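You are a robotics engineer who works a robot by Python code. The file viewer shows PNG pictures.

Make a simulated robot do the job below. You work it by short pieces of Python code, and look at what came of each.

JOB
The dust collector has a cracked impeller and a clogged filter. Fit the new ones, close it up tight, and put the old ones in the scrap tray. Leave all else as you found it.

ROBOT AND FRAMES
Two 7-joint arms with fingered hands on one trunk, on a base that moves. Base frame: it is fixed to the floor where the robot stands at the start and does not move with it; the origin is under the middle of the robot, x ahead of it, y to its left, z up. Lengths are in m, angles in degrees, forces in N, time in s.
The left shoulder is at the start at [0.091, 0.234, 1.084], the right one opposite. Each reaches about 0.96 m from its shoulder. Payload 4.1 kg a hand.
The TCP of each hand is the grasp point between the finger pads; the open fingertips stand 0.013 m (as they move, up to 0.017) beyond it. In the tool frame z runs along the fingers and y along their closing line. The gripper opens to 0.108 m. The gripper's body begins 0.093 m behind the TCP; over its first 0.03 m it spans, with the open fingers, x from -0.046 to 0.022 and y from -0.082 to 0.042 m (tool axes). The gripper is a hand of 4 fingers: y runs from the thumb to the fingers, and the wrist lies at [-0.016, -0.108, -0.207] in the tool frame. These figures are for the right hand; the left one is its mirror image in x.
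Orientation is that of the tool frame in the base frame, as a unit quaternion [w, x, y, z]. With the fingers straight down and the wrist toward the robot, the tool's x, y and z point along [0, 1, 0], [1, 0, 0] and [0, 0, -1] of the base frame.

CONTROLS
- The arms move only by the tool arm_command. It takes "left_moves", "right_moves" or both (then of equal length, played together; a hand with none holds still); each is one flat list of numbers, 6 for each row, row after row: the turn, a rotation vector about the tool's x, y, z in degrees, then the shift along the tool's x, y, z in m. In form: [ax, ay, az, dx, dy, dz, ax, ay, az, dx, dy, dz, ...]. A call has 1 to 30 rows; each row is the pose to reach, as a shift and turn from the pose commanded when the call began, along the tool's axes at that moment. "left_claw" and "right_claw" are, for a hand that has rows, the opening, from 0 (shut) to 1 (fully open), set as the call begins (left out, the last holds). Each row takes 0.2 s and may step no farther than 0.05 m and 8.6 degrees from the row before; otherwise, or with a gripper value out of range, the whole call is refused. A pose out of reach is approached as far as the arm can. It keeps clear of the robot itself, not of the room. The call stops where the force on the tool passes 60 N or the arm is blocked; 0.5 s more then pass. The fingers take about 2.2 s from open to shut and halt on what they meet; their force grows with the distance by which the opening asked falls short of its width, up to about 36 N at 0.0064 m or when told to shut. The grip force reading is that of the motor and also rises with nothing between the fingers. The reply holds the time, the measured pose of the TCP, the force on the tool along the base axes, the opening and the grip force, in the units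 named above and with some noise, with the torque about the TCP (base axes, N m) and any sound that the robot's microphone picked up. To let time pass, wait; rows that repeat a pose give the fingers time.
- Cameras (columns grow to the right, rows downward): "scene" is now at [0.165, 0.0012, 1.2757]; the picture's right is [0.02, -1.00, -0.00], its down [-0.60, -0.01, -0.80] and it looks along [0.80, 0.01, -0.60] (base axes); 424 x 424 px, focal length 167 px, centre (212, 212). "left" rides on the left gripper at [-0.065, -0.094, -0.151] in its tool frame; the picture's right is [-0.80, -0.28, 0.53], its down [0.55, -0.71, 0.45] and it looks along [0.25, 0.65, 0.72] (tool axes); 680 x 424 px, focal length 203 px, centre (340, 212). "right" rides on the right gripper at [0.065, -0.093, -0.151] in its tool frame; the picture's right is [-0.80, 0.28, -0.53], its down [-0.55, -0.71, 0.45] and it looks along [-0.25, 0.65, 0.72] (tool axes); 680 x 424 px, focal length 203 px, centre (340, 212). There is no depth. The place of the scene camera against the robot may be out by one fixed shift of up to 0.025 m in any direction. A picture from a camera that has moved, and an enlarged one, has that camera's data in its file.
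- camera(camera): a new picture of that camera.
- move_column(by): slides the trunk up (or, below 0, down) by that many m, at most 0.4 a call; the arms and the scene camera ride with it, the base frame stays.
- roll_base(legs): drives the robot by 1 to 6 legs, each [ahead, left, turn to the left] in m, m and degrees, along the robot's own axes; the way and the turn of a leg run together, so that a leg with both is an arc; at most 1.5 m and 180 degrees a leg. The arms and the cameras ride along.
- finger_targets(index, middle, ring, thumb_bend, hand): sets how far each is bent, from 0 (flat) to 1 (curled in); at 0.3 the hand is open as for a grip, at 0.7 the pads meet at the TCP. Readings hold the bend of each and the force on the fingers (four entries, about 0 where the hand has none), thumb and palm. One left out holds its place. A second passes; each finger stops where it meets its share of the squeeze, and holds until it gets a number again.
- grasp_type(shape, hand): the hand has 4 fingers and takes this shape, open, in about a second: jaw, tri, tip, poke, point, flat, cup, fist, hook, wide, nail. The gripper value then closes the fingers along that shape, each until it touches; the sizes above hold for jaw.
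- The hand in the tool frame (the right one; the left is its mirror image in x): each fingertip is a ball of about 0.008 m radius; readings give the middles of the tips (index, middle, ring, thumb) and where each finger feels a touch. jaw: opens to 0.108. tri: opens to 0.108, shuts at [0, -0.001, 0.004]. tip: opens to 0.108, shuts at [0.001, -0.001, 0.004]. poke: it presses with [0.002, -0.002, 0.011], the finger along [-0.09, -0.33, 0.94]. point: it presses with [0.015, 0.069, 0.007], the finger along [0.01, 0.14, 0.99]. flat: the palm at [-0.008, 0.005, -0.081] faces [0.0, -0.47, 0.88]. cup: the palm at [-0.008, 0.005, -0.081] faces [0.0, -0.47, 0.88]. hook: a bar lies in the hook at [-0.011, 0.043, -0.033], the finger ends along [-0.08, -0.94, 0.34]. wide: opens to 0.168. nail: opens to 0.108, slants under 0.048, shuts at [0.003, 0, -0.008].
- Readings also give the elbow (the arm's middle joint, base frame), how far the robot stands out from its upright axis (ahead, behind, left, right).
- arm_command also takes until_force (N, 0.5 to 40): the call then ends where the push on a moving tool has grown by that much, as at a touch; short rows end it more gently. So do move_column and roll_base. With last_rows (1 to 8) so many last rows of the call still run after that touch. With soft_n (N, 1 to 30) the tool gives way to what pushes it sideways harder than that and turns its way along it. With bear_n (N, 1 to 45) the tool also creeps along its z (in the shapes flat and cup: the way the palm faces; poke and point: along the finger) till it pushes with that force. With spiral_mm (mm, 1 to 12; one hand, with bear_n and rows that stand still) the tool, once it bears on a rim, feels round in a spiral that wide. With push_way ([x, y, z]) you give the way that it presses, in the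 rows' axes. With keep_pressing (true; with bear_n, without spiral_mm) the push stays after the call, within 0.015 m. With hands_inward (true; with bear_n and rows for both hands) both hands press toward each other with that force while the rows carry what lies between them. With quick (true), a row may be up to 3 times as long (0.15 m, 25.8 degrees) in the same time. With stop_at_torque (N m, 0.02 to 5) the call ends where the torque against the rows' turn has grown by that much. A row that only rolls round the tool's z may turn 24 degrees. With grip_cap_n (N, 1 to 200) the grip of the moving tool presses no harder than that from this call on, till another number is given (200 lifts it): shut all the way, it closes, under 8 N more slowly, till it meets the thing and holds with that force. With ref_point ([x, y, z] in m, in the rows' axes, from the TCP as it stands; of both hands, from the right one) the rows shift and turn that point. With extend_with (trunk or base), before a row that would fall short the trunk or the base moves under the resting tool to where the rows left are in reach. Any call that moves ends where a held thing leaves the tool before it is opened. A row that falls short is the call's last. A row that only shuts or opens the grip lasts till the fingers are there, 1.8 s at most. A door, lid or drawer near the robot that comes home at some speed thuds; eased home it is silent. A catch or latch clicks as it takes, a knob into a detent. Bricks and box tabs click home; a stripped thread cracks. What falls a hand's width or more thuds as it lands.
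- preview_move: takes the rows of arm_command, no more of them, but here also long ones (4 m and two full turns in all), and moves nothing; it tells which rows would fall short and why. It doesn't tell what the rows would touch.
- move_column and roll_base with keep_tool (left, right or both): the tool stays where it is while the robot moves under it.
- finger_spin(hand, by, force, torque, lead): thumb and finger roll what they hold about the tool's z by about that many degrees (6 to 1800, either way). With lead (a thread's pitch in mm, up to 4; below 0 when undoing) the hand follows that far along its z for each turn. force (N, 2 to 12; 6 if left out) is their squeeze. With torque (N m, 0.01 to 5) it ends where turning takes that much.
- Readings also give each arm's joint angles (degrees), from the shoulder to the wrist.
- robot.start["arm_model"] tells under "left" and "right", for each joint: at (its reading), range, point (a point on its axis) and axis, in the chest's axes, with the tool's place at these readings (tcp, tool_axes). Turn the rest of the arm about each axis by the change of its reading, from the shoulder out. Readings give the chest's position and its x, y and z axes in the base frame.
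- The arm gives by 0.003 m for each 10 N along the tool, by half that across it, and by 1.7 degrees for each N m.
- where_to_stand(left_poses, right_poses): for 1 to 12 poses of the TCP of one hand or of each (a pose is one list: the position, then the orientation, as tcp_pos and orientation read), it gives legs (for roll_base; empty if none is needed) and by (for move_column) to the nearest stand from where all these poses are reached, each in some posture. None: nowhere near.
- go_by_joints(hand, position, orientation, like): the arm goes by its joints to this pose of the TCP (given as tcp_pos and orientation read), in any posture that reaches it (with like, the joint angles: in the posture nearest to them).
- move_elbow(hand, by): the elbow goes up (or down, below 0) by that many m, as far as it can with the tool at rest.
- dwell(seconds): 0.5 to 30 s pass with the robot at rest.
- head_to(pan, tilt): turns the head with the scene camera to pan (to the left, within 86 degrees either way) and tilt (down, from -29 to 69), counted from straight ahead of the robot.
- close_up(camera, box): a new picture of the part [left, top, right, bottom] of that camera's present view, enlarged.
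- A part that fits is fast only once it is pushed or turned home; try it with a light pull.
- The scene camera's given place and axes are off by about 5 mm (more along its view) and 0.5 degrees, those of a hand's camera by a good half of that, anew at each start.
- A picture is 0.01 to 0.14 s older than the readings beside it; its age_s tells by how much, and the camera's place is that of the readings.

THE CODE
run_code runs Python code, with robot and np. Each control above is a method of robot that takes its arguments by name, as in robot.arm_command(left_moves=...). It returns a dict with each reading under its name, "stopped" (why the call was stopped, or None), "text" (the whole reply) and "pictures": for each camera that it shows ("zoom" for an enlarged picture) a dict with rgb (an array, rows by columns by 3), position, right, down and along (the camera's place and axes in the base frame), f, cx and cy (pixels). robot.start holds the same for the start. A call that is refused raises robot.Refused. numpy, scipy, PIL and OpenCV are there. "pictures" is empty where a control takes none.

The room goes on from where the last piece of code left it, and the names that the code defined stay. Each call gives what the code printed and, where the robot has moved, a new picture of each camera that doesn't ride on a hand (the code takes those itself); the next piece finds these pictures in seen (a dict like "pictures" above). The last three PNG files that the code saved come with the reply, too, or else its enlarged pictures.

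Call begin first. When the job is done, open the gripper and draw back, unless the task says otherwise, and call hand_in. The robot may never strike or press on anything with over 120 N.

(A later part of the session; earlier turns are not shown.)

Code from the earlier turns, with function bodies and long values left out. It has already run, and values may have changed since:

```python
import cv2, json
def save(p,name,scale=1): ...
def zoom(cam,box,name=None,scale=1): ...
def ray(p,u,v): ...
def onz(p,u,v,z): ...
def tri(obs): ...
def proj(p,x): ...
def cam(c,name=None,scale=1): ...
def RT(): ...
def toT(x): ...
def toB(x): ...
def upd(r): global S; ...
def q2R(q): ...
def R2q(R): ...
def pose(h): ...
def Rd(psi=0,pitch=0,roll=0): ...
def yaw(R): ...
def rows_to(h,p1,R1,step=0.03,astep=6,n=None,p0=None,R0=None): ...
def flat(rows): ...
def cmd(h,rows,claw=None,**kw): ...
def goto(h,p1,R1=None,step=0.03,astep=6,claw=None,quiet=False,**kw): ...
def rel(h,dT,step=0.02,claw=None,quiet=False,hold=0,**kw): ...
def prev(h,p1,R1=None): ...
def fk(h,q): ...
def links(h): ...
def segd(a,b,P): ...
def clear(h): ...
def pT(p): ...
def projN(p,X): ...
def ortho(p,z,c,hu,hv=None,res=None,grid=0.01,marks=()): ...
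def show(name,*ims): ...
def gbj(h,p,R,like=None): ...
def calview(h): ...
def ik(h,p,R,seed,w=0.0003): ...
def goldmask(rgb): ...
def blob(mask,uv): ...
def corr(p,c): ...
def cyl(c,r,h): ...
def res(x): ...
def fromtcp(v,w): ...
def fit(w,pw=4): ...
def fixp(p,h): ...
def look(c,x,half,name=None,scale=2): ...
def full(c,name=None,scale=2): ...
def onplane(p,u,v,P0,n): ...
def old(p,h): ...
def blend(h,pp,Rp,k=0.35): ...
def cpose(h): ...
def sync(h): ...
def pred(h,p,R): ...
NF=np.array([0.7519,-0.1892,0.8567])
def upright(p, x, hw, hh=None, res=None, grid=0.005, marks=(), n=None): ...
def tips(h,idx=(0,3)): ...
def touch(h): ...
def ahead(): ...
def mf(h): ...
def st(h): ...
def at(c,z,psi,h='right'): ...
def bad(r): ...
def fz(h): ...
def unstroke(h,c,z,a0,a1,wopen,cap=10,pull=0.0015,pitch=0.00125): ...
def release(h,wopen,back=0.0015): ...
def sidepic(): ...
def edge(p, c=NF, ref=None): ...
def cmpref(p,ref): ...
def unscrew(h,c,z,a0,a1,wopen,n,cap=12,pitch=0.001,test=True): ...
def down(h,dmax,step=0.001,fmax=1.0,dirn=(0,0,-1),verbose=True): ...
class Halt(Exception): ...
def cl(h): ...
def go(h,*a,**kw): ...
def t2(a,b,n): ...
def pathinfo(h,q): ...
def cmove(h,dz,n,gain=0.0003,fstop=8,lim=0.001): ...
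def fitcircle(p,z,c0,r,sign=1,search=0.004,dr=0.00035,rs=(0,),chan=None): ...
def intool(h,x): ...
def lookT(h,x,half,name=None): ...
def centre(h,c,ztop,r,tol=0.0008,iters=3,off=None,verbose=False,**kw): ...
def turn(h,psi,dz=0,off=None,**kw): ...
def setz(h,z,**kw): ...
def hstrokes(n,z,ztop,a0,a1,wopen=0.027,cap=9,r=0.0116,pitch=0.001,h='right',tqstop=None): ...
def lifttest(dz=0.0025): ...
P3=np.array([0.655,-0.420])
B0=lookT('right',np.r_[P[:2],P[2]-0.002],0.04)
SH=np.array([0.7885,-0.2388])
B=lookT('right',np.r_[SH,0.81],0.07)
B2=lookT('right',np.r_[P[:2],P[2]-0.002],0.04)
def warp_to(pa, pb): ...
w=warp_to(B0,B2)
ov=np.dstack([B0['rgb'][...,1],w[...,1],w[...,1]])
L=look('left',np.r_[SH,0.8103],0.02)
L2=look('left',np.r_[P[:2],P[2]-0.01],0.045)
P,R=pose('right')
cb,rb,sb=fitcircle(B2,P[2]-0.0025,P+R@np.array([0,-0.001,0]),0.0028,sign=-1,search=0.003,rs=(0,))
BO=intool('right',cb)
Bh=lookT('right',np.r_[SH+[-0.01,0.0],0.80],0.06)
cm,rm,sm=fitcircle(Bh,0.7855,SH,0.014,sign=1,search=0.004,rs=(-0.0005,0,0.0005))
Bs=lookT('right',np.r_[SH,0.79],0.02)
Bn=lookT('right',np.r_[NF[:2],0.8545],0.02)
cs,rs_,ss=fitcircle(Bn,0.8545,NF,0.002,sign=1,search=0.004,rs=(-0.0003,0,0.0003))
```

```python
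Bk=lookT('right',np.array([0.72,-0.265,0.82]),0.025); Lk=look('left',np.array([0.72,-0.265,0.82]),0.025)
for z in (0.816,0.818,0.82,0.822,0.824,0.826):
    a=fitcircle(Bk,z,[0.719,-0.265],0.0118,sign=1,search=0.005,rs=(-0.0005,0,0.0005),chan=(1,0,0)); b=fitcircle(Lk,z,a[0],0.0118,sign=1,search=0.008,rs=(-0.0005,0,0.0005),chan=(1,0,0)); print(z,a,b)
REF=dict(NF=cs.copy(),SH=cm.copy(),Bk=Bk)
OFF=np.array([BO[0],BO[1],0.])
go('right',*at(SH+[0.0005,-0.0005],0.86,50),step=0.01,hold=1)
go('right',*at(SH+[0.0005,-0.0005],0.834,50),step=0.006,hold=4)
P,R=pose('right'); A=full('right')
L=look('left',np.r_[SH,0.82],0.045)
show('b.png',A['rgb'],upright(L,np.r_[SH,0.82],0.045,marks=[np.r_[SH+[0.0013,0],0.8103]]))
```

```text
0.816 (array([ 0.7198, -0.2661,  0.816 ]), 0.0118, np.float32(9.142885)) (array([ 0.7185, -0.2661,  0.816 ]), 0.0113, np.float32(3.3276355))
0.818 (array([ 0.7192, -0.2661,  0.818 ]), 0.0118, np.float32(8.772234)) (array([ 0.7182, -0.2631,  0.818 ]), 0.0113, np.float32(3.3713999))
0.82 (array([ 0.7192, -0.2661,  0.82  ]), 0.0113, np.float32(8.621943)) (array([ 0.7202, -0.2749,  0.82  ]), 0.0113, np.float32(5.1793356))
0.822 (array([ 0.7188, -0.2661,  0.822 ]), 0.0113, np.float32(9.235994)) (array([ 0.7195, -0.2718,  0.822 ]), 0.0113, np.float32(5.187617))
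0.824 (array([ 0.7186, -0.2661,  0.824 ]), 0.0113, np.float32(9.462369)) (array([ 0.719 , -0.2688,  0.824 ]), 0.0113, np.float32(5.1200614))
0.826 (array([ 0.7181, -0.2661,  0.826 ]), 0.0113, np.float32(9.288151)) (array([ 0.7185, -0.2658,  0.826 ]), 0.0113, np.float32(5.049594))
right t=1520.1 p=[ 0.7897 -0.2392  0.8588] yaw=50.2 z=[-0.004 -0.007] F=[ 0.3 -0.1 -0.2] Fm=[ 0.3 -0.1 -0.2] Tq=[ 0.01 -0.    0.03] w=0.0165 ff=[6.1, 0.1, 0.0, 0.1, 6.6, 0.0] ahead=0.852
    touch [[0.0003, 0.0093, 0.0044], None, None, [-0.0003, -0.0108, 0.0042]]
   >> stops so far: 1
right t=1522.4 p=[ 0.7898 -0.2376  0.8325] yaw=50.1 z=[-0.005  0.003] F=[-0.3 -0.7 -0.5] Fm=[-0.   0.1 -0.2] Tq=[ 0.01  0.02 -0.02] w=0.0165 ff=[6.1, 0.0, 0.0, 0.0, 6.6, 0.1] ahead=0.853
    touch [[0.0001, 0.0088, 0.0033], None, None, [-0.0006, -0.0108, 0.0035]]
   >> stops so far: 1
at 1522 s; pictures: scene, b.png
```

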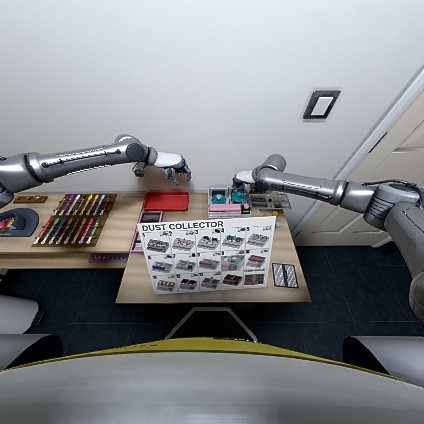

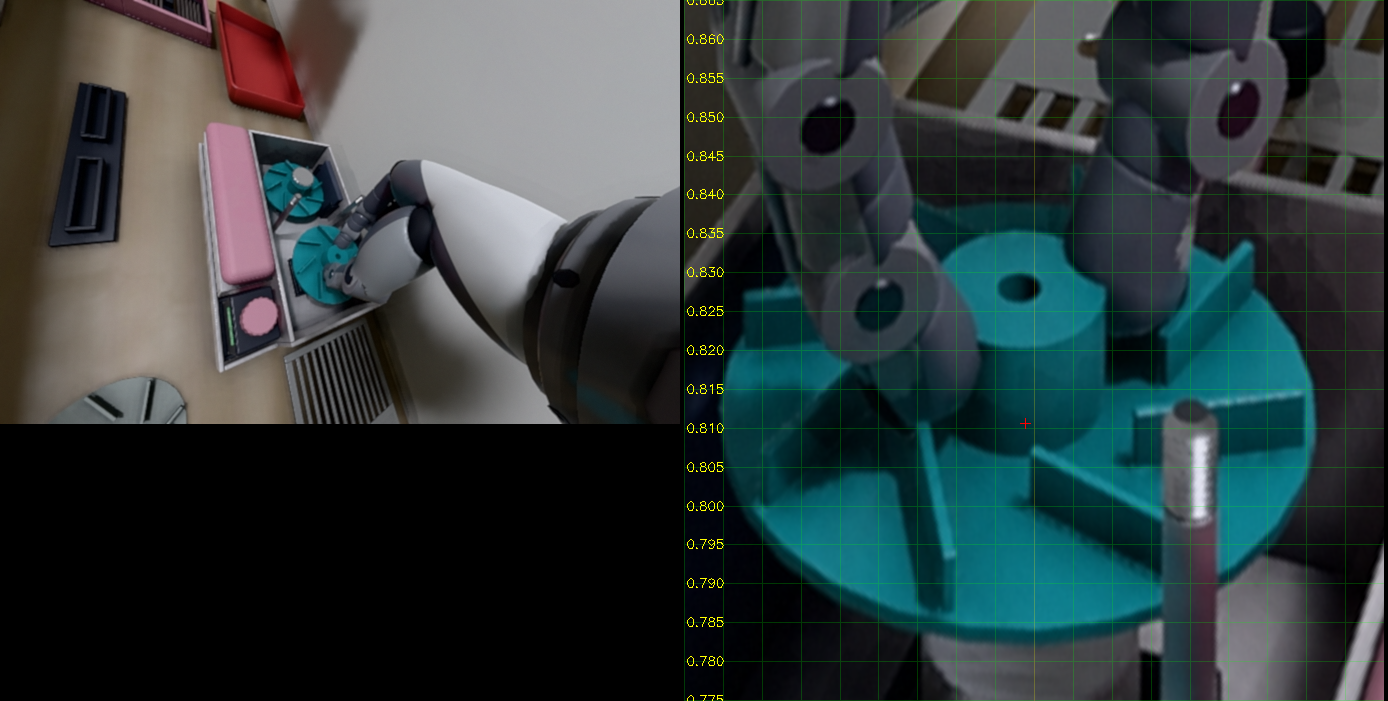

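```python
REF['K']=np.array([0.7181,-0.2661,0.826])
def poseerr(h='right',marks=None,verbose=False):
    # true position = read position + d
    A_=np.zeros((3,3));b_=np.zeros(3); out=[]
    for X,r,kw in marks or ((REF['NF'],0.002,dict(sign=1)),(REF['K'],0.0113,dict(sign=1,chan=(1,0,0)))):
        p=lookT(h,X,0.02); c,rr,sc=fitcircle(p,X[2],X,r,search=0.004,**kw)
        d=c-p['position']; d/=np.linalg.norm(d); M=np.eye(3)-np.outer(d,d)
        A_+=M; b_+=M@(X-c); out.append((((X-c)*1000).round(1),round(float(sc),1)))
    d=np.linalg.solve(A_+np.eye(3)*0.02,b_)
    if verbose: print('marks',out,'d',(d*1000).round(1))
    return d
def boreerr(h='right'):
    d=poseerr(h,verbose=True); P,R=pose(h)
    bb=P+d+R@(BO+[0,0,0.016]); print('bore bottom',bb,'err',((REF['SH']-bb)[:2]*1000).round(1))
    return (REF['SH']-bb)[:2],bb
for i in range(4):
    e,bb=boreerr()
    if np.linalg.norm(e)<0.0005 or i==3: break
    go('right',d=np.r_[e*0.9,0],hold=3,k=0,quiet=True)
L=look('left',np.r_[SH,0.82],0.03)
show('b.png',upright(L,np.r_[SH,0.82],0.03,marks=[np.r_[SH+[0.0013,0],0.8103],np.r_[SH+[0.0013,0],bb[2]+0.016]]))
```

```text
marks [(array([ 1. , -0.1,  0. ]), 8.3), (array([ 0.9, -0.4,  0. ]), 8.9)] d [ 0.8 -0.4  0.4]
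bore bottom [ 0.7896 -0.2387  0.8143] err [-0.1 -0.9]
marks [(array([-0.9, -0.4,  0. ]), 8.3), (array([-0.5,  0.5,  0. ]), 9.3)] d [-0.2  0.4 -1.2]
bore bottom [ 0.7888 -0.2398  0.8146] err [0.7 0.2]
marks [(array([-0.4, -1.2,  0. ]), 8.0), (array([ 0. , -0.6,  0. ]), 9.5)] d [ 0.2 -0.6 -0.9]
bore bottom [ 0.7894 -0.2388  0.8152] err [ 0.1 -0.8]
marks [(array([ 1.4, -1. ,  0. ]), 7.8), (array([ 1.4, -0.8,  0. ]), 9.3)] d [ 1.4 -0.8 -0.2]
bore bottom [ 0.7897 -0.2399  0.8151] err [-0.2  0.2]
at 1526 s; pictures: scene, b.png
```

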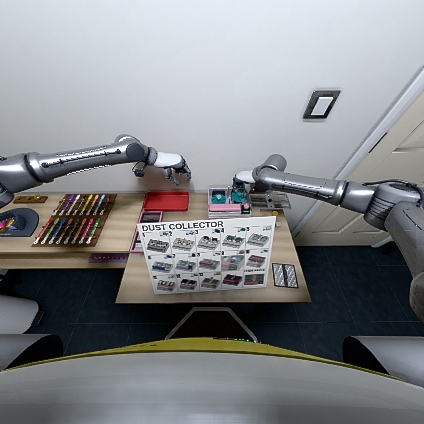

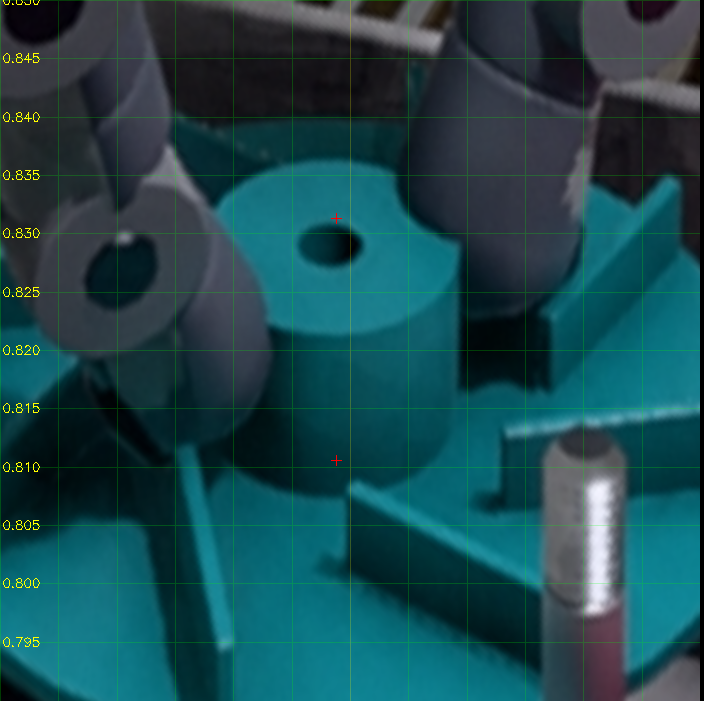

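```python
hit=down('right',0.010,step=0.001,fmax=0.9)
e,bb=boreerr()
P,R=pose('right'); B2=lookT('right',np.r_[P[:2],P[2]-0.002],0.04)
w=warp_to(B0,B2); ov=np.dstack([B0['rgb'][...,1],w[...,1],w[...,1]])
L=look('left',np.r_[SH,0.81],0.045)
show('b.png',ov,upright(L,np.r_[SH,0.81],0.045,marks=[np.r_[SH+[0.0013,0],0.8103]]))
```

```text
down [(0.8332, -0.4), (0.8316, -0.3), (0.8303, -0.1), (0.8298, 1.7)] cmd [ 0.7905 -0.2396  0.8295] hit True
right t=1532.0 p=[ 0.7898 -0.2387  0.8298] yaw=50.1 z=[-0.005  0.003] F=[-0.1 -0.5  2.1] Fm=[ 0.1 -0.4  1.8] Tq=[ 0.01 -0.   -0.03] w=0.0165 ff=[6.7, 0.0, 0.1, 0.0, 7.4, 0.0] ahead=0.853
    touch [[-0.0001, 0.0106, 0.0042], None, None, [0.0001, -0.0105, 0.0044]]
   >> stops so far: 1
marks [(array([ 0.9, -1.1,  0. ]), 8.1), (array([ 1., -1.,  0.]), 9.0)] d [ 1.  -1.  -0.2]
bore bottom [ 0.7899 -0.2405  0.8111] err [-0.4  0.9]
at 1532 s; pictures: scene, b.png
```

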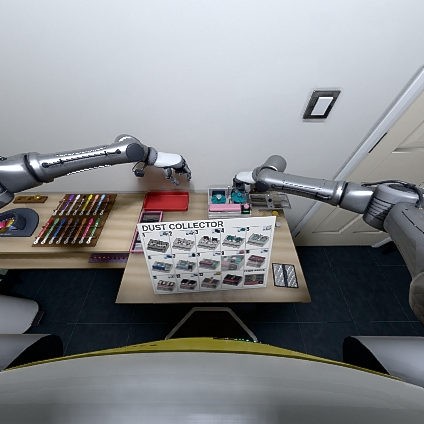

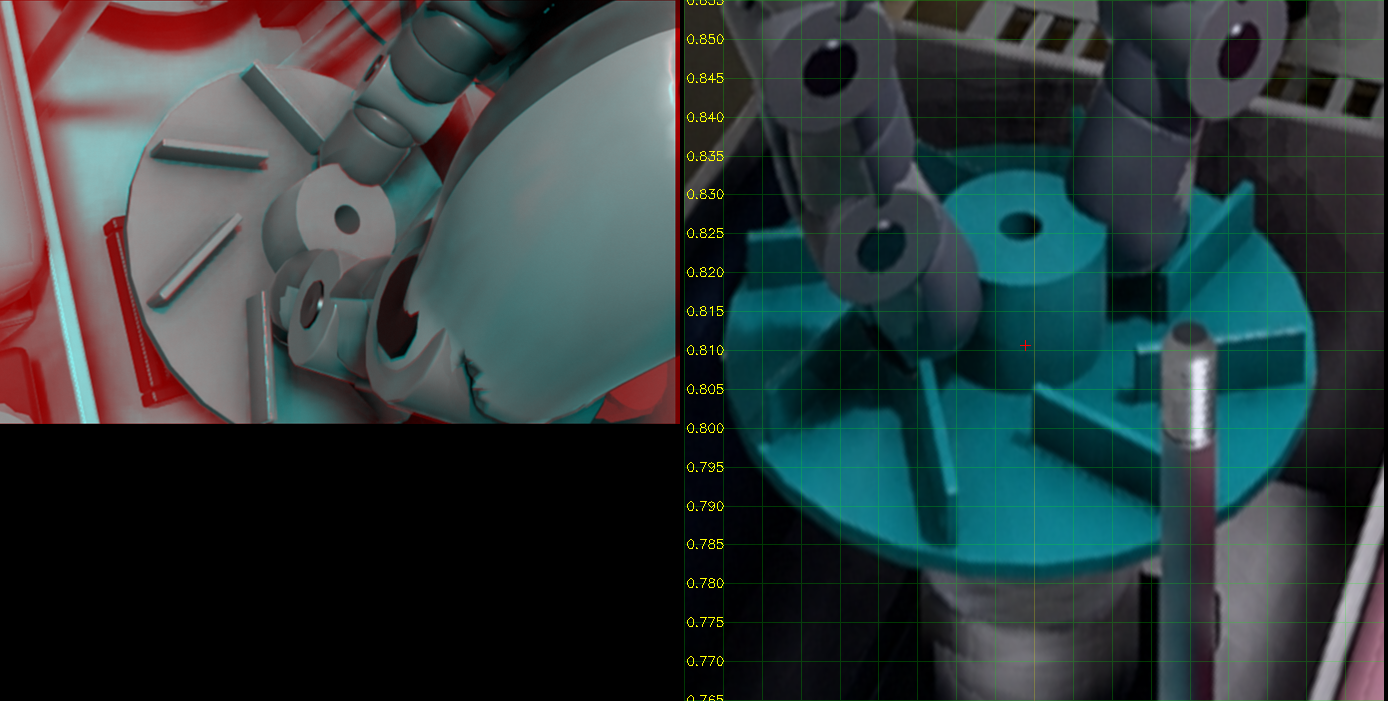

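```python
go('right',d=[0,0,0.002],hold=1,k=0,quiet=True)
go('right',d=[-0.0007,0.0010,0],hold=3,k=0,quiet=True)
e,bb=boreerr()
hit=down('right',0.008,step=0.001,fmax=0.9)
e,bb=boreerr()
P,R=pose('right'); B2=lookT('right',np.r_[P[:2],P[2]-0.002],0.04)
w=warp_to(B0,B2); ov=np.dstack([B0['rgb'][...,1],w[...,1],w[...,1]])
L=look('left',np.r_[SH,0.81],0.045)
show('b.png',ov,upright(L,np.r_[SH,0.81],0.045,marks=[np.r_[SH+[0.0013,0],0.8103]]))
```

```text
marks [(array([0.6, 0.4, 0. ]), 7.9), (array([0.9, 0.6, 0. ]), 9.4)] d [ 0.9  0.6 -0.4]
bore bottom [ 0.7894 -0.2395  0.813 ] err [ 0.1 -0.1]
down [(0.8296, -0.1), (0.8291, 1.4)] cmd [ 0.7898 -0.2386  0.8295] hit True
right t=1537.7 p=[ 0.7908 -0.2382  0.8291] yaw=50.1 z=[-0.007  0.004] F=[0.  0.1 1.3] Fm=[-0.2 -0.3  1.2] Tq=[0.   0.   0.02] w=0.0167 ff=[6.5, 0.0, 0.0, 0.0, 7.3, 0.0] ahead=0.853
    touch [[0.0005, 0.0107, 0.0042], None, None, [0.0001, -0.0109, 0.0049]]
   >> stops so far: 1
marks [(array([-0.1,  0.1,  0. ]), 8.3), (array([-0.1, -0.1,  0. ]), 8.7)] d [-0.3 -0.1  0.3]
bore bottom [ 0.7895 -0.2391  0.8109] err [ 0.  -0.5]
at 1538 s; pictures: scene, b.png
```

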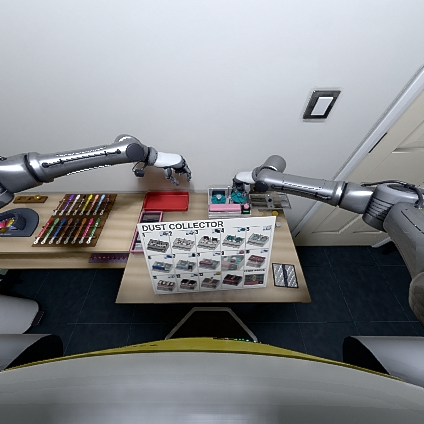

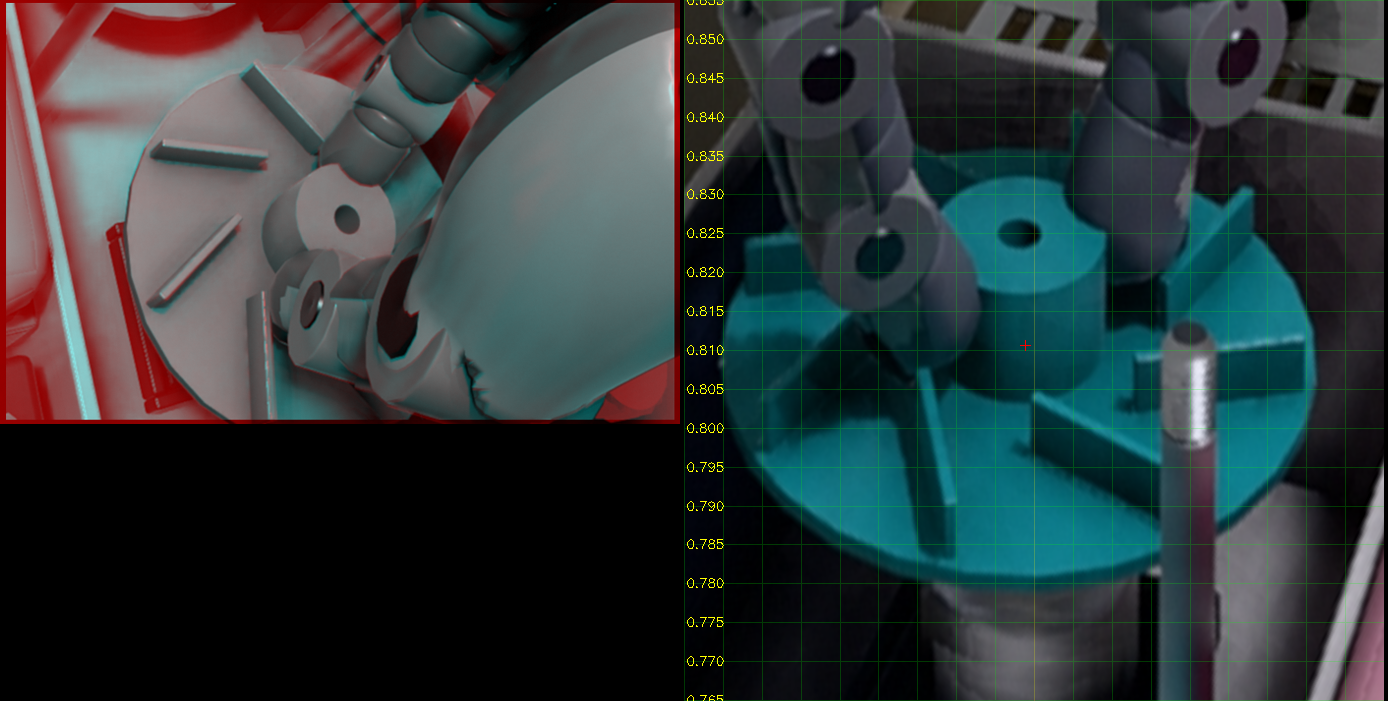

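```python
print(L['position'])
go('right',d=[0,0,0.0015],hold=1,k=0,quiet=True)
go('right',d=[-0.0014,-0.0002,0],hold=3,k=0,quiet=True)
e,bb=boreerr()
hit=down('right',0.008,step=0.001,fmax=0.9)
e,bb=boreerr()
P,R=pose('right'); B2=lookT('right',np.r_[P[:2],P[2]-0.002],0.04)
w=warp_to(B0,B2); ov=np.dstack([B0['rgb'][...,1],w[...,1],w[...,1]])
L=look('left',np.r_[SH,0.81],0.045)
show('b.png',ov,upright(L,np.r_[SH,0.81],0.045,marks=[np.r_[SH+[0.0013,0],0.8103]]))
```

```text
[0.6565 0.1183 1.0749]
marks [(array([-0.4,  0. ,  0. ]), 8.3), (array([-0.1,  0.4,  0. ]), 8.8)] d [-0.   0.3 -0.5]
bore bottom [ 0.7879 -0.2392  0.8119] err [ 1.6 -0.5]
down [(0.829, -0.3), (0.8273, -0.2), (0.8268, -0.1), (0.8259, 0.0), (0.8259, 0.1), (0.8244, 0.1), (0.8243, 0.0), (0.822, 0.2)] cmd [ 0.7884 -0.2388  0.823 ] hit False
right t=1550.0 p=[ 0.7878 -0.2399  0.822 ] yaw=50.1 z=[-0.008  0.002] F=[ 0.2 -0.1 -0.5] Fm=[0.2 0.5 0. ] Tq=[-0.02  0.01  0.01] w=0.0165 ff=[6.4, 0.0, 0.0, 0.0, 6.6, 0.0] ahead=0.851
    touch [[-0.0002, 0.0095, 0.004], None, None, [-0.0001, -0.011, 0.0039]]
   >> stops so far: 1
marks [(array([0.5, 0.1, 0. ]), 7.8), (array([0.5, 0.5, 0. ]), 9.0)] d [ 0.7  0.4 -0.4]
bore bottom [ 0.7874 -0.2402  0.8031] err [2.1 0.6]
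at 1550 s; pictures: scene, b.png
```

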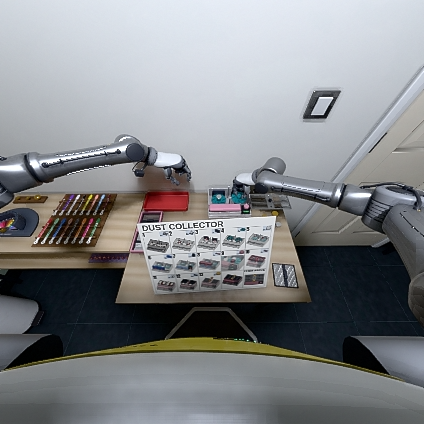

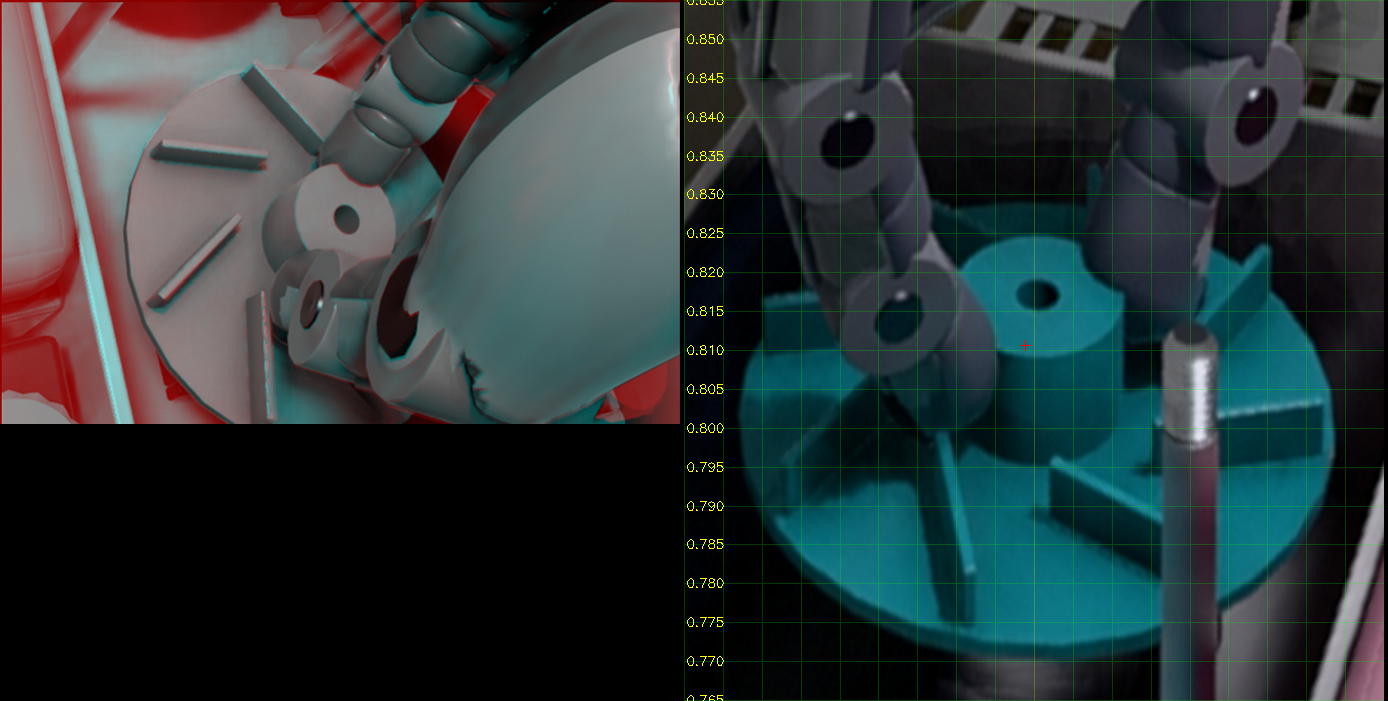

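```python
go('right',d=[0.0005,0.0003,0],hold=1,k=0,quiet=True)
hit=down('right',0.021,step=0.0015,fmax=1.2)
e,bb=boreerr()
P,R=pose('right'); B2=lookT('right',np.r_[P[:2],P[2]-0.002],0.04)
L=look('left',np.r_[SH,0.805],0.045)
show('b.png',B2['rgb'],upright(L,np.r_[SH,0.805],0.045,marks=[np.r_[SH+[0.0013,0],0.8103]]))
```

```text
down [(0.816, 0.1), (0.8133, -0.4), (0.8116, -0.2), (0.8107, -0.4), (0.8097, -0.8), (0.8078, -0.3), (0.8066, -0.3), (0.8052, 1.7)] cmd [ 0.7889 -0.2385  0.805 ] hit True
right t=1565.4 p=[ 0.7888 -0.2378  0.8052] yaw=50.1 z=[-0.008  0.002] F=[-0.2  0.5  1.3] Fm=[ 0.6 -0.4  1.8] Tq=[ 0.01 -0.01  0.  ] w=0.0163 ff=[7.1, 0.1, 0.0, 0.1, 7.8, 0.0] ahead=0.851
    touch [[0.0008, 0.0097, 0.0052], None, None, [0.0001, -0.0117, 0.0035]]
   >> stops so far: 1
marks [(array([ 0.4, -0.5,  0. ]), 7.5), (array([ 0.2, -0.6,  0. ]), 8.5)] d [ 0.2 -0.6  0.2]
bore bottom [ 0.788  -0.2393  0.7869] err [ 1.5 -0.3]
at 1565 s; pictures: scene, b.png
```

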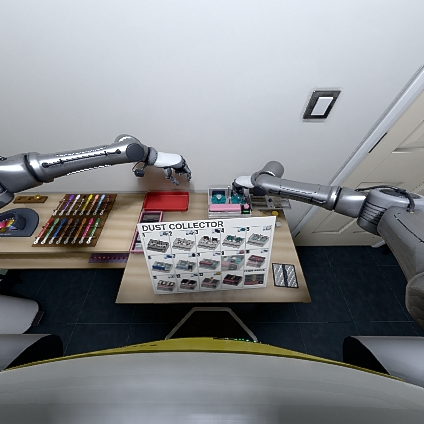

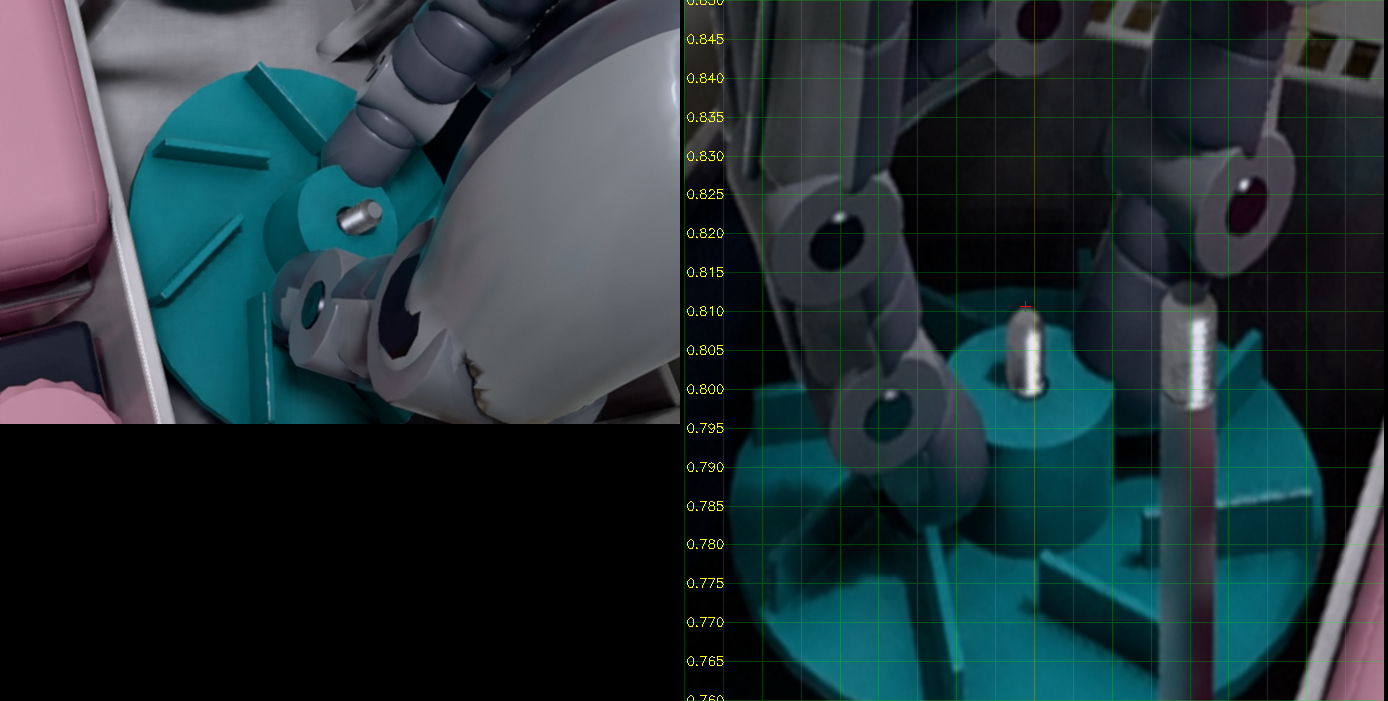

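```python
go('right',claw=0.028/0.108,hold=3,k=0)
go('right',d=[0,0,0.012],step=0.003,hold=1,k=0)
go('right',d=[0,0,0.045],step=0.015,hold=3)
B=lookT('right',np.r_[SH,0.80],0.045)
d=poseerr(verbose=True)
ch,rh,sh=fitcircle(B,0.802,SH,0.011,sign=0); ct,rt,stt=fitcircle(B,0.8103,SH,0.0015,sign=1,search=0.003,rs=(-0.0002,0,0.0002)); print(ch,sh,ct,rt,stt)
L=look('left',np.r_[SH,0.805],0.045)
show('b.png',ortho(B,0.802,SH,0.045,marks=[np.r_[ch[:2],rh]]),upright(L,np.r_[SH,0.805],0.045,marks=[np.r_[SH+[0.0013,0],0.8103]]))
```

```text
right t=1567.5 p=[ 0.7885 -0.2378  0.8048] yaw=50.1 z=[-0.008  0.002] F=[ 0.2 -0.4  0.6] Fm=[ 0.1 -0.2  1.6] Tq=[-0.   -0.04  0.  ] w=0.0244 ff=[0.9, 0.1, 0.0, 0.0, 2.7, 0.0] ahead=0.851
    touch [[0.0008, 0.0101, 0.0037], None, None, [-0.0005, -0.0151, 0.0056]]
   >> stops so far: 1
right t=1569.0 p=[ 0.7893 -0.2383  0.8157] yaw=50.1 z=[-0.008  0.002] F=[-0.5  0.  -0.2] Fm=[-0.5  0.  -0.2] Tq=[-0.    0.02 -0.01] w=0.0286 ff=[0.1, 0.0, 0.0, 0.0, 0.1, 0.0] ahead=0.852
   >> stops so far: 1
right t=1570.5 p=[ 0.7892 -0.2384  0.8605] yaw=49.9 z=[-0.005  0.003] F=[-0.6  0.1  0.1] Fm=[-0.1 -0.1  0.3] Tq=[-0.01  0.03  0.  ] w=0.0286 ff=[0.1, 0.0, 0.1, 0.0, 0.1, 0.1] ahead=0.852
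   >> stops so far: 1
marks [(array([ 0. , -0.5,  0. ]), 7.0), (array([ 0.1, -0.5,  0. ]), 9.2)] d [ 0.1 -0.5 -0.1]
[ 0.7894 -0.2382  0.802 ] 6.27054 [ 0.7851 -0.239   0.8103] 0.0015 5.811224
at 1571 s; pictures: scene, b.png
```

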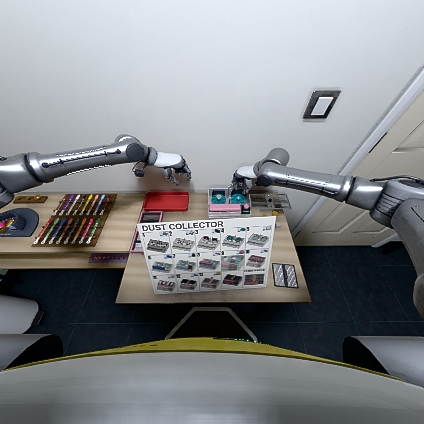

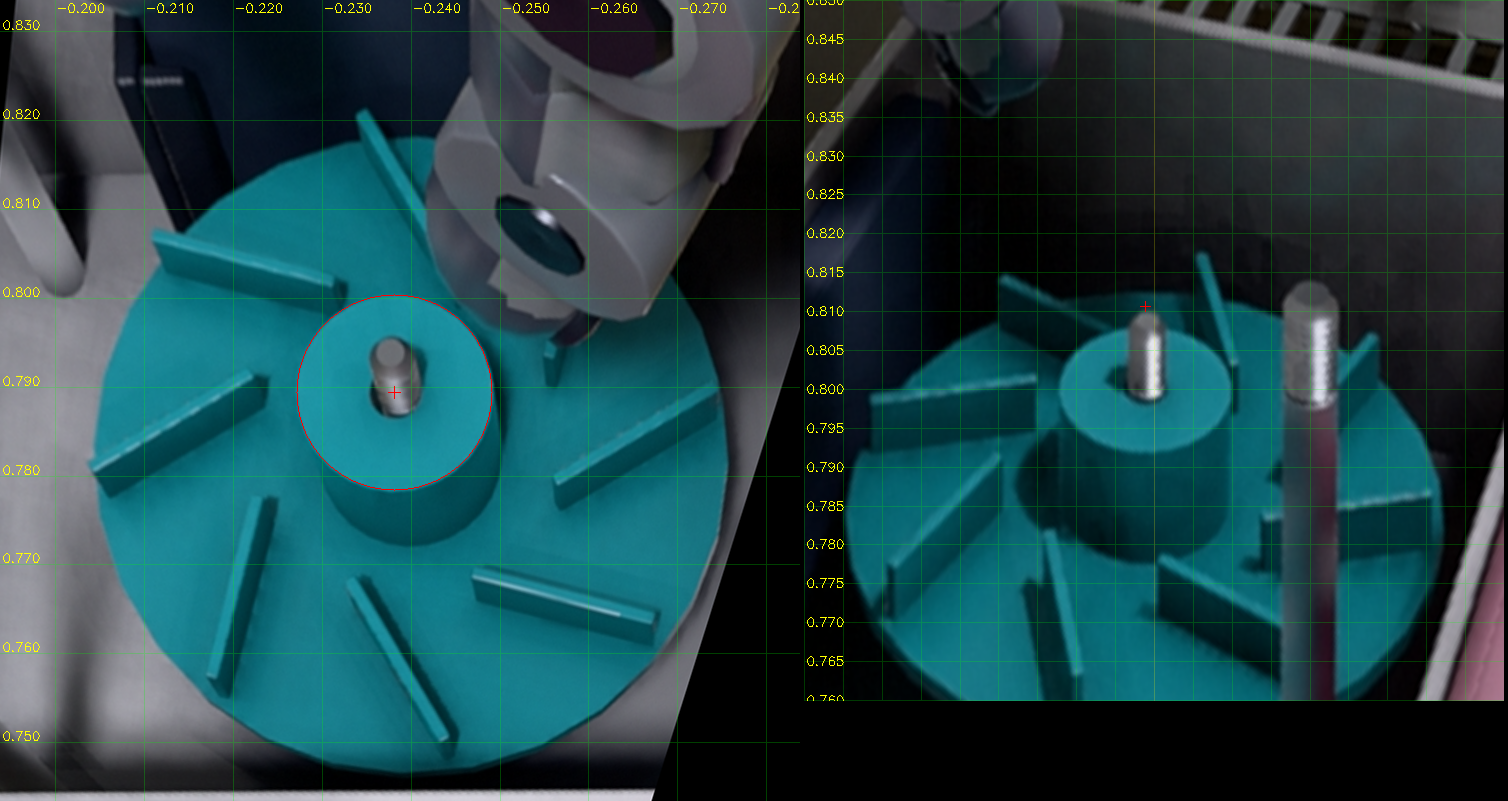

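```python
print(P3, OFF)
OFF=np.array([0.0005,0,0])
go('right',d=[0,0,0.05],hold=0,quiet=True)
pred('right',*at(P3,0.90,50)); pred('right',*at(P3,0.90,30)); pred('right',*at(P3,0.85,15)); pred('right',*at(P3,0.7735,15))
go('right',*at(P3,0.90,45),hold=1); clear('right')
upd(robot.grasp_type(shape='tri',hand='right')); 
go('right',claw=0.035/0.108,hold=2); clear('right')
```

```text
[ 0.655 -0.42 ] [ 0.0001 -0.0012  0.    ]
pred right [ 44.  79. -71. 117.  72. -29.   1.] err 0.0000 elb [ 0.34 -0.68  1.25] wr [ 0.6  -0.51  1.11] board d: upper 0.41 fore 0.24 hand 0.20
pred right [ 30.  75. -57. 121.  44. -39.  35.] err 0.0000 elb [ 0.31 -0.69  1.2 ] wr [ 0.57 -0.49  1.11] board d: upper 0.41 fore 0.21 hand 0.18
pred right [ 19.  64. -48. 117.  28. -50.  48.] err 0.0000 elb [ 0.28 -0.66  1.11] wr [ 0.55 -0.46  1.06] board d: upper 0.40 fore 0.17 hand 0.17
pred right [ 14.  55. -47. 107.  23. -45.  43.] err 0.0000 elb [ 0.27 -0.63  1.06] wr [ 0.55 -0.46  0.98] board d: upper 0.38 fore 0.17 hand 0.17
right t=1573.5 p=[ 0.6575 -0.4199  0.9024] yaw=44.9 z=[-0.002  0.001] F=[-0.  -0.1  0.2] Fm=[-0.  -0.1  0.2] Tq=[-0.   -0.01  0.01] w=0.0286 ff=[0.1, 0.0, 0.0, 0.0, 0.1, 0.1] ahead=0.811
   >> stops so far: 1
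right q [39.8, 78.3, -66.6, 118.4, 62.6, -31.3, 11.9] elb [ 0.32 -0.69  1.24] wr [ 0.59 -0.51  1.11] board d: upper 0.42 fore 0.23 hand 0.19
right t=1577.0 p=[ 0.6571 -0.4201  0.9026] yaw=44.9 z=[-0.003 -0.001] F=[ 0.9 -0.3  0.1] Fm=[-0.1  0.1  0.1] Tq=[-0.01  0.01  0.01] w=0.0329 ff=[0.0, 0.0, 0.0, 0.0, 0.1, 0.1] ahead=0.810
   >> stops so far: 1
right q [39.8, 78.3, -66.6, 118.4, 62.7, -31.3, 11.9] elb [ 0.32 -0.69  1.24] wr [ 0.59 -0.51  1.11] board d: upper 0.42 fore 0.23 hand 0.19
at 1577 s; pictures: scene
```

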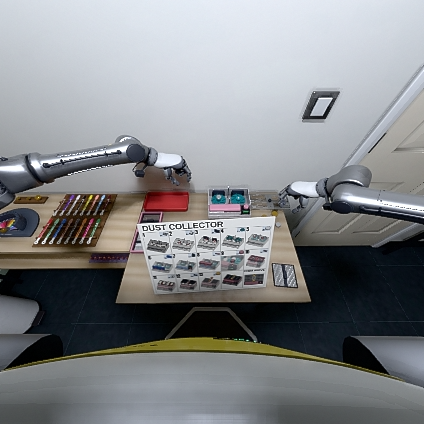

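```python
go('right',*at(P3,0.83,20),hold=1,claw=0.031/0.108); clear('right')
go('right',*at(P3,0.792,20),hold=3)
e,cc,B=centre('right',None,0.7705,0.0116,verbose=True,tol=0.0007,search=0.006)
go('right',d=[0,0,setz('right',0.779)],hold=3,k=0)
e,cc,B=centre('right',None,0.7705,0.0116,verbose=True,tol=0.0007)
P,R=pose('right'); B1=lookT('right',np.r_[P[:2],0.7705],0.05)
show('b.png',B1['rgb'],ortho(B,0.7705,cc,0.025,marks=[np.r_[cc[:2],0.0116]]+[np.r_[t[:2],0.008] for t in tips('right',(0,1,3))]))
```

```text
right t=1579.2 p=[ 0.6546 -0.4222  0.8281] yaw=19.8 z=[ 0.003 -0.003] F=[-1.   0.1  0.4] Fm=[-1.   0.1  0.4] Tq=[ 0.   -0.03 -0.02] w=0.0293 ff=[0.0, 0.0, 0.0, 0.1, 0.0, 0.1] ahead=0.810
   >> stops so far: 1
right q [21.3, 65.7, -54.9, 114.4, 26.9, -42.7, 47.2] elb [ 0.29 -0.67  1.13] wr [ 0.55 -0.47  1.04] board d: upper 0.40 fore 0.18 hand 0.17
right t=1580.4 p=[ 0.6531 -0.4185  0.7911] yaw=20.1 z=[ 0.    -0.003] F=[ 0.3  0.2 -1.3] Fm=[ 0.2  0.1 -0.3] Tq=[-0.01  0.    0.  ] w=0.0293 ff=[0.0, 0.0, 0.0, 0.0, 0.0, 0.1] ahead=0.810
   >> stops so far: 1
centre [ 0.6474 -0.4172  0.7705] err [-5.4643  0.75  ] sc 2.3
centre [ 0.6465 -0.4167  0.7705] err [-0.9643  0.2143] sc 2.2
centre [ 0.648  -0.4171  0.7705] err [0.2143 0.5357] sc 2.4
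right t=1583.1 p=[ 0.6484 -0.4178  0.7788] yaw=20.1 z=[-0.001 -0.004] F=[0.7 0.7 0.7] Fm=[ 0.5 -0.   0.2] Tq=[-0.01  0.02 -0.02] w=0.0293 ff=[0.0, 0.2, 0.0, 0.0, 0.1, 0.0] ahead=0.810
   >> stops so far: 1
centre [ 0.6476 -0.4177  0.7705] err [-0.6429 -0.3571] sc 3.7
centre [ 0.6465 -0.4181  0.7705] err [-0.8571  0.1429] sc 3.5
centre [ 0.6465 -0.4181  0.7705] err [-0.8571  0.5   ] sc 3.6
centre [ 0.6448 -0.4168  0.7705] err [-0.6429  0.7143] sc 3.5
at 1586 s; pictures: scene, b.png
```

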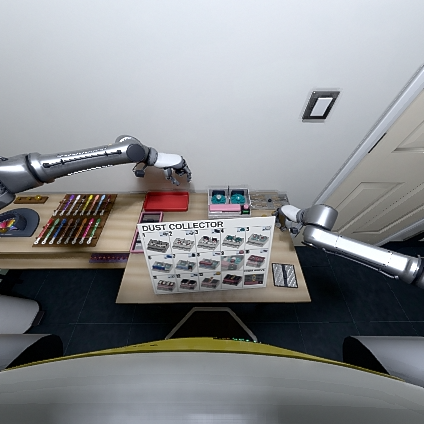

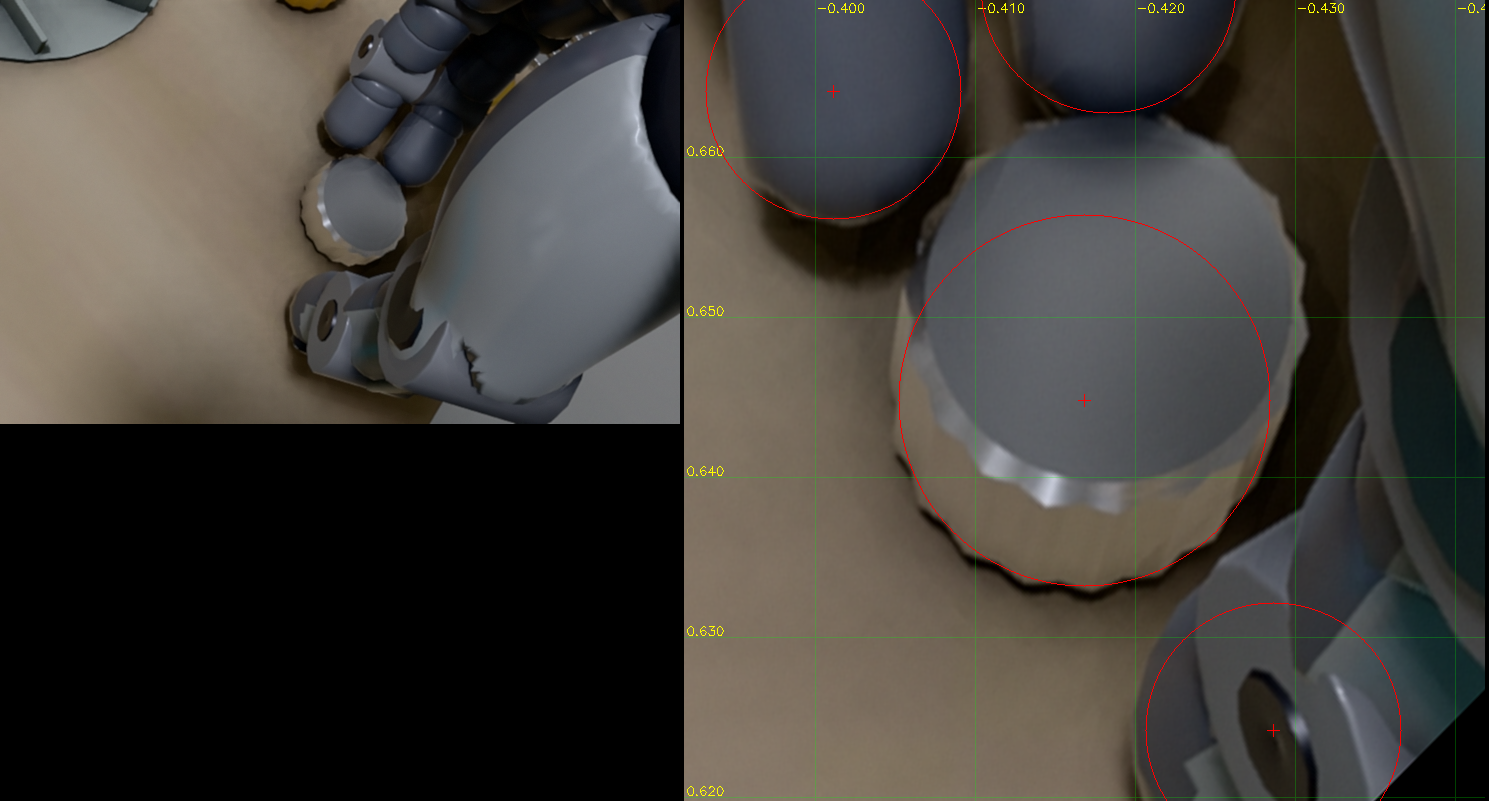

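```python
go('right',d=[0.0055,-0.001,0],hold=3,k=0,quiet=True)
e,cc,B=centre('right',None,0.7705,0.0116,verbose=True,tol=0.0007,chan=(-2,0,2),search=0.003)
down('right',0.007,step=0.001,fmax=1.0)
e,cc,B=centre('right',None,0.7705,0.0116,verbose=True,iters=0,chan=(-2,0,2),search=0.003)
P,R=pose('right'); B1=lookT('right',np.r_[P[:2],0.7705],0.05)
show('b.png',B1['rgb'],ortho(B,0.7705,cc,0.025,marks=[np.r_[cc[:2],0.0116]]+[np.r_[t[:2],0.008] for t in tips('right',(0,1,3))]))
```

```text
centre [ 0.651  -0.4189  0.7705] err [-0.1071  0.1071] sc 4.7
down [(0.7776, 0.3), (0.7756, 0.4), (0.7751, 0.3), (0.7751, 0.0), (0.7728, 0.5), (0.7726, 2.3)] cmd [ 0.652  -0.4196  0.7727] hit True
right t=1592.0 p=[ 0.6526 -0.4192  0.7726] yaw=20.1 z=[-0.001 -0.004] F=[ 0.6 -0.7  3.2] Fm=[-0.1 -1.   2.1] Tq=[-0.06  0.04  0.06] w=0.0294 ff=[0.2, 0.0, 0.0, 0.0, 2.6, 0.0] ahead=0.810
    touch [None, None, None, [0.0021, -0.0267, 0.0129]]
   >> stops so far: 1
centre [ 0.6515 -0.4183  0.7705] err [-0.8571  0.375 ] sc 4.3
at 1592 s; pictures: scene, b.png
```

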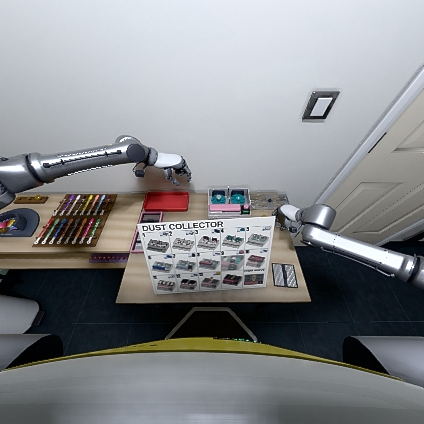

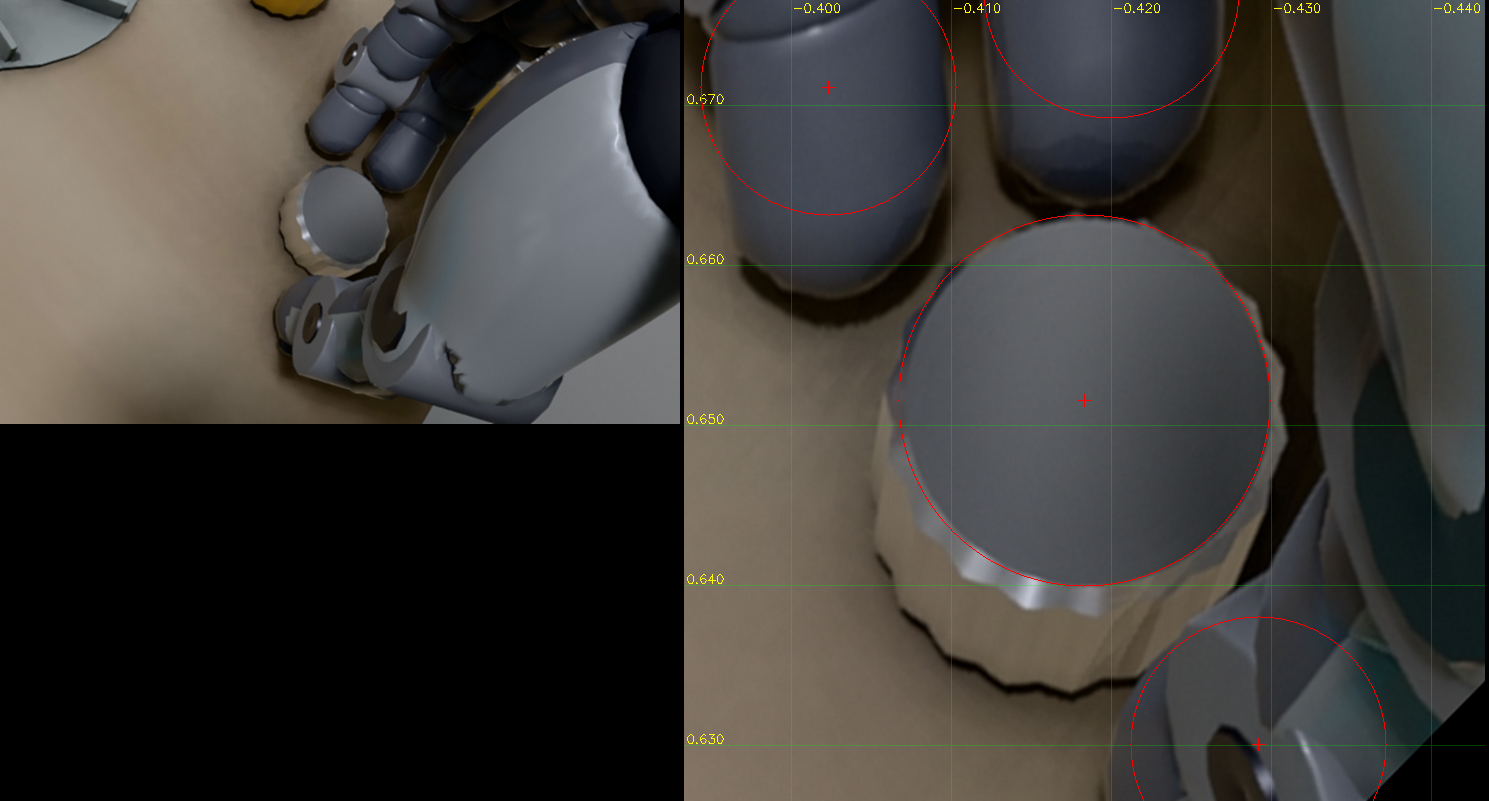

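```python
go('right',d=[0,0,0.0007],hold=1,k=0,quiet=True)
go('right',claw=0,hold=4,grip_cap_n=9,k=0)
e,cc,B0=centre('right',None,0.7705,0.0116,verbose=True,iters=0,chan=(-2,0,2),search=0.003); print('in tool',intool('right',cc)); NO=intool('right',cc)
go('right',d=[0,0,0.02],step=0.004,hold=4,k=0)
P,R=pose('right'); B2=lookT('right',np.r_[P[:2],P[2]-0.003],0.025)
w=warp_to(B0,B2); ov=np.dstack([B0['rgb'][...,1],w[...,1],w[...,1]])
show('b.png',B2['rgb'],ov)
```

```text
right t=1594.4 p=[ 0.6525 -0.4194  0.7726] yaw=20.1 z=[-0.001 -0.004] F=[ 0.6 -0.4 -0.2] Fm=[-0.1 -0.   0.8] Tq=[-0.01  0.02  0.  ] w=0.0171 ff=[3.5, 2.7, 0.0, 0.1, 6.7, 0.0] ahead=0.810
    touch [[0.008, 0.0104, 0.0044], [-0.0072, 0.0099, 0.0023], None, [0.0014, -0.0119, 0.0034]]
   >> stops so far: 1
centre [ 0.6507 -0.4182  0.7705] err [-1.6071  0.75  ] sc 2.0
in tool [ 0.0018 -0.0012  0.0021]
right t=1596.9 p=[ 0.6518 -0.4202  0.794 ] yaw=20.1 z=[-0.001 -0.004] F=[ 0.2 -0.4  0. ] Fm=[ 0.1  0.1 -0.1] Tq=[ 0.02 -0.01 -0.02] w=0.0178 ff=[3.3, 2.3, 0.0, 0.0, 5.6, 0.1] ahead=0.810
    touch [[0.0083, 0.0109, 0.0035], [-0.0069, 0.0099, 0.0023], None, [0.0002, -0.0112, 0.0021]]
   >> stops so far: 1
at 1597 s; pictures: scene, b.png
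```

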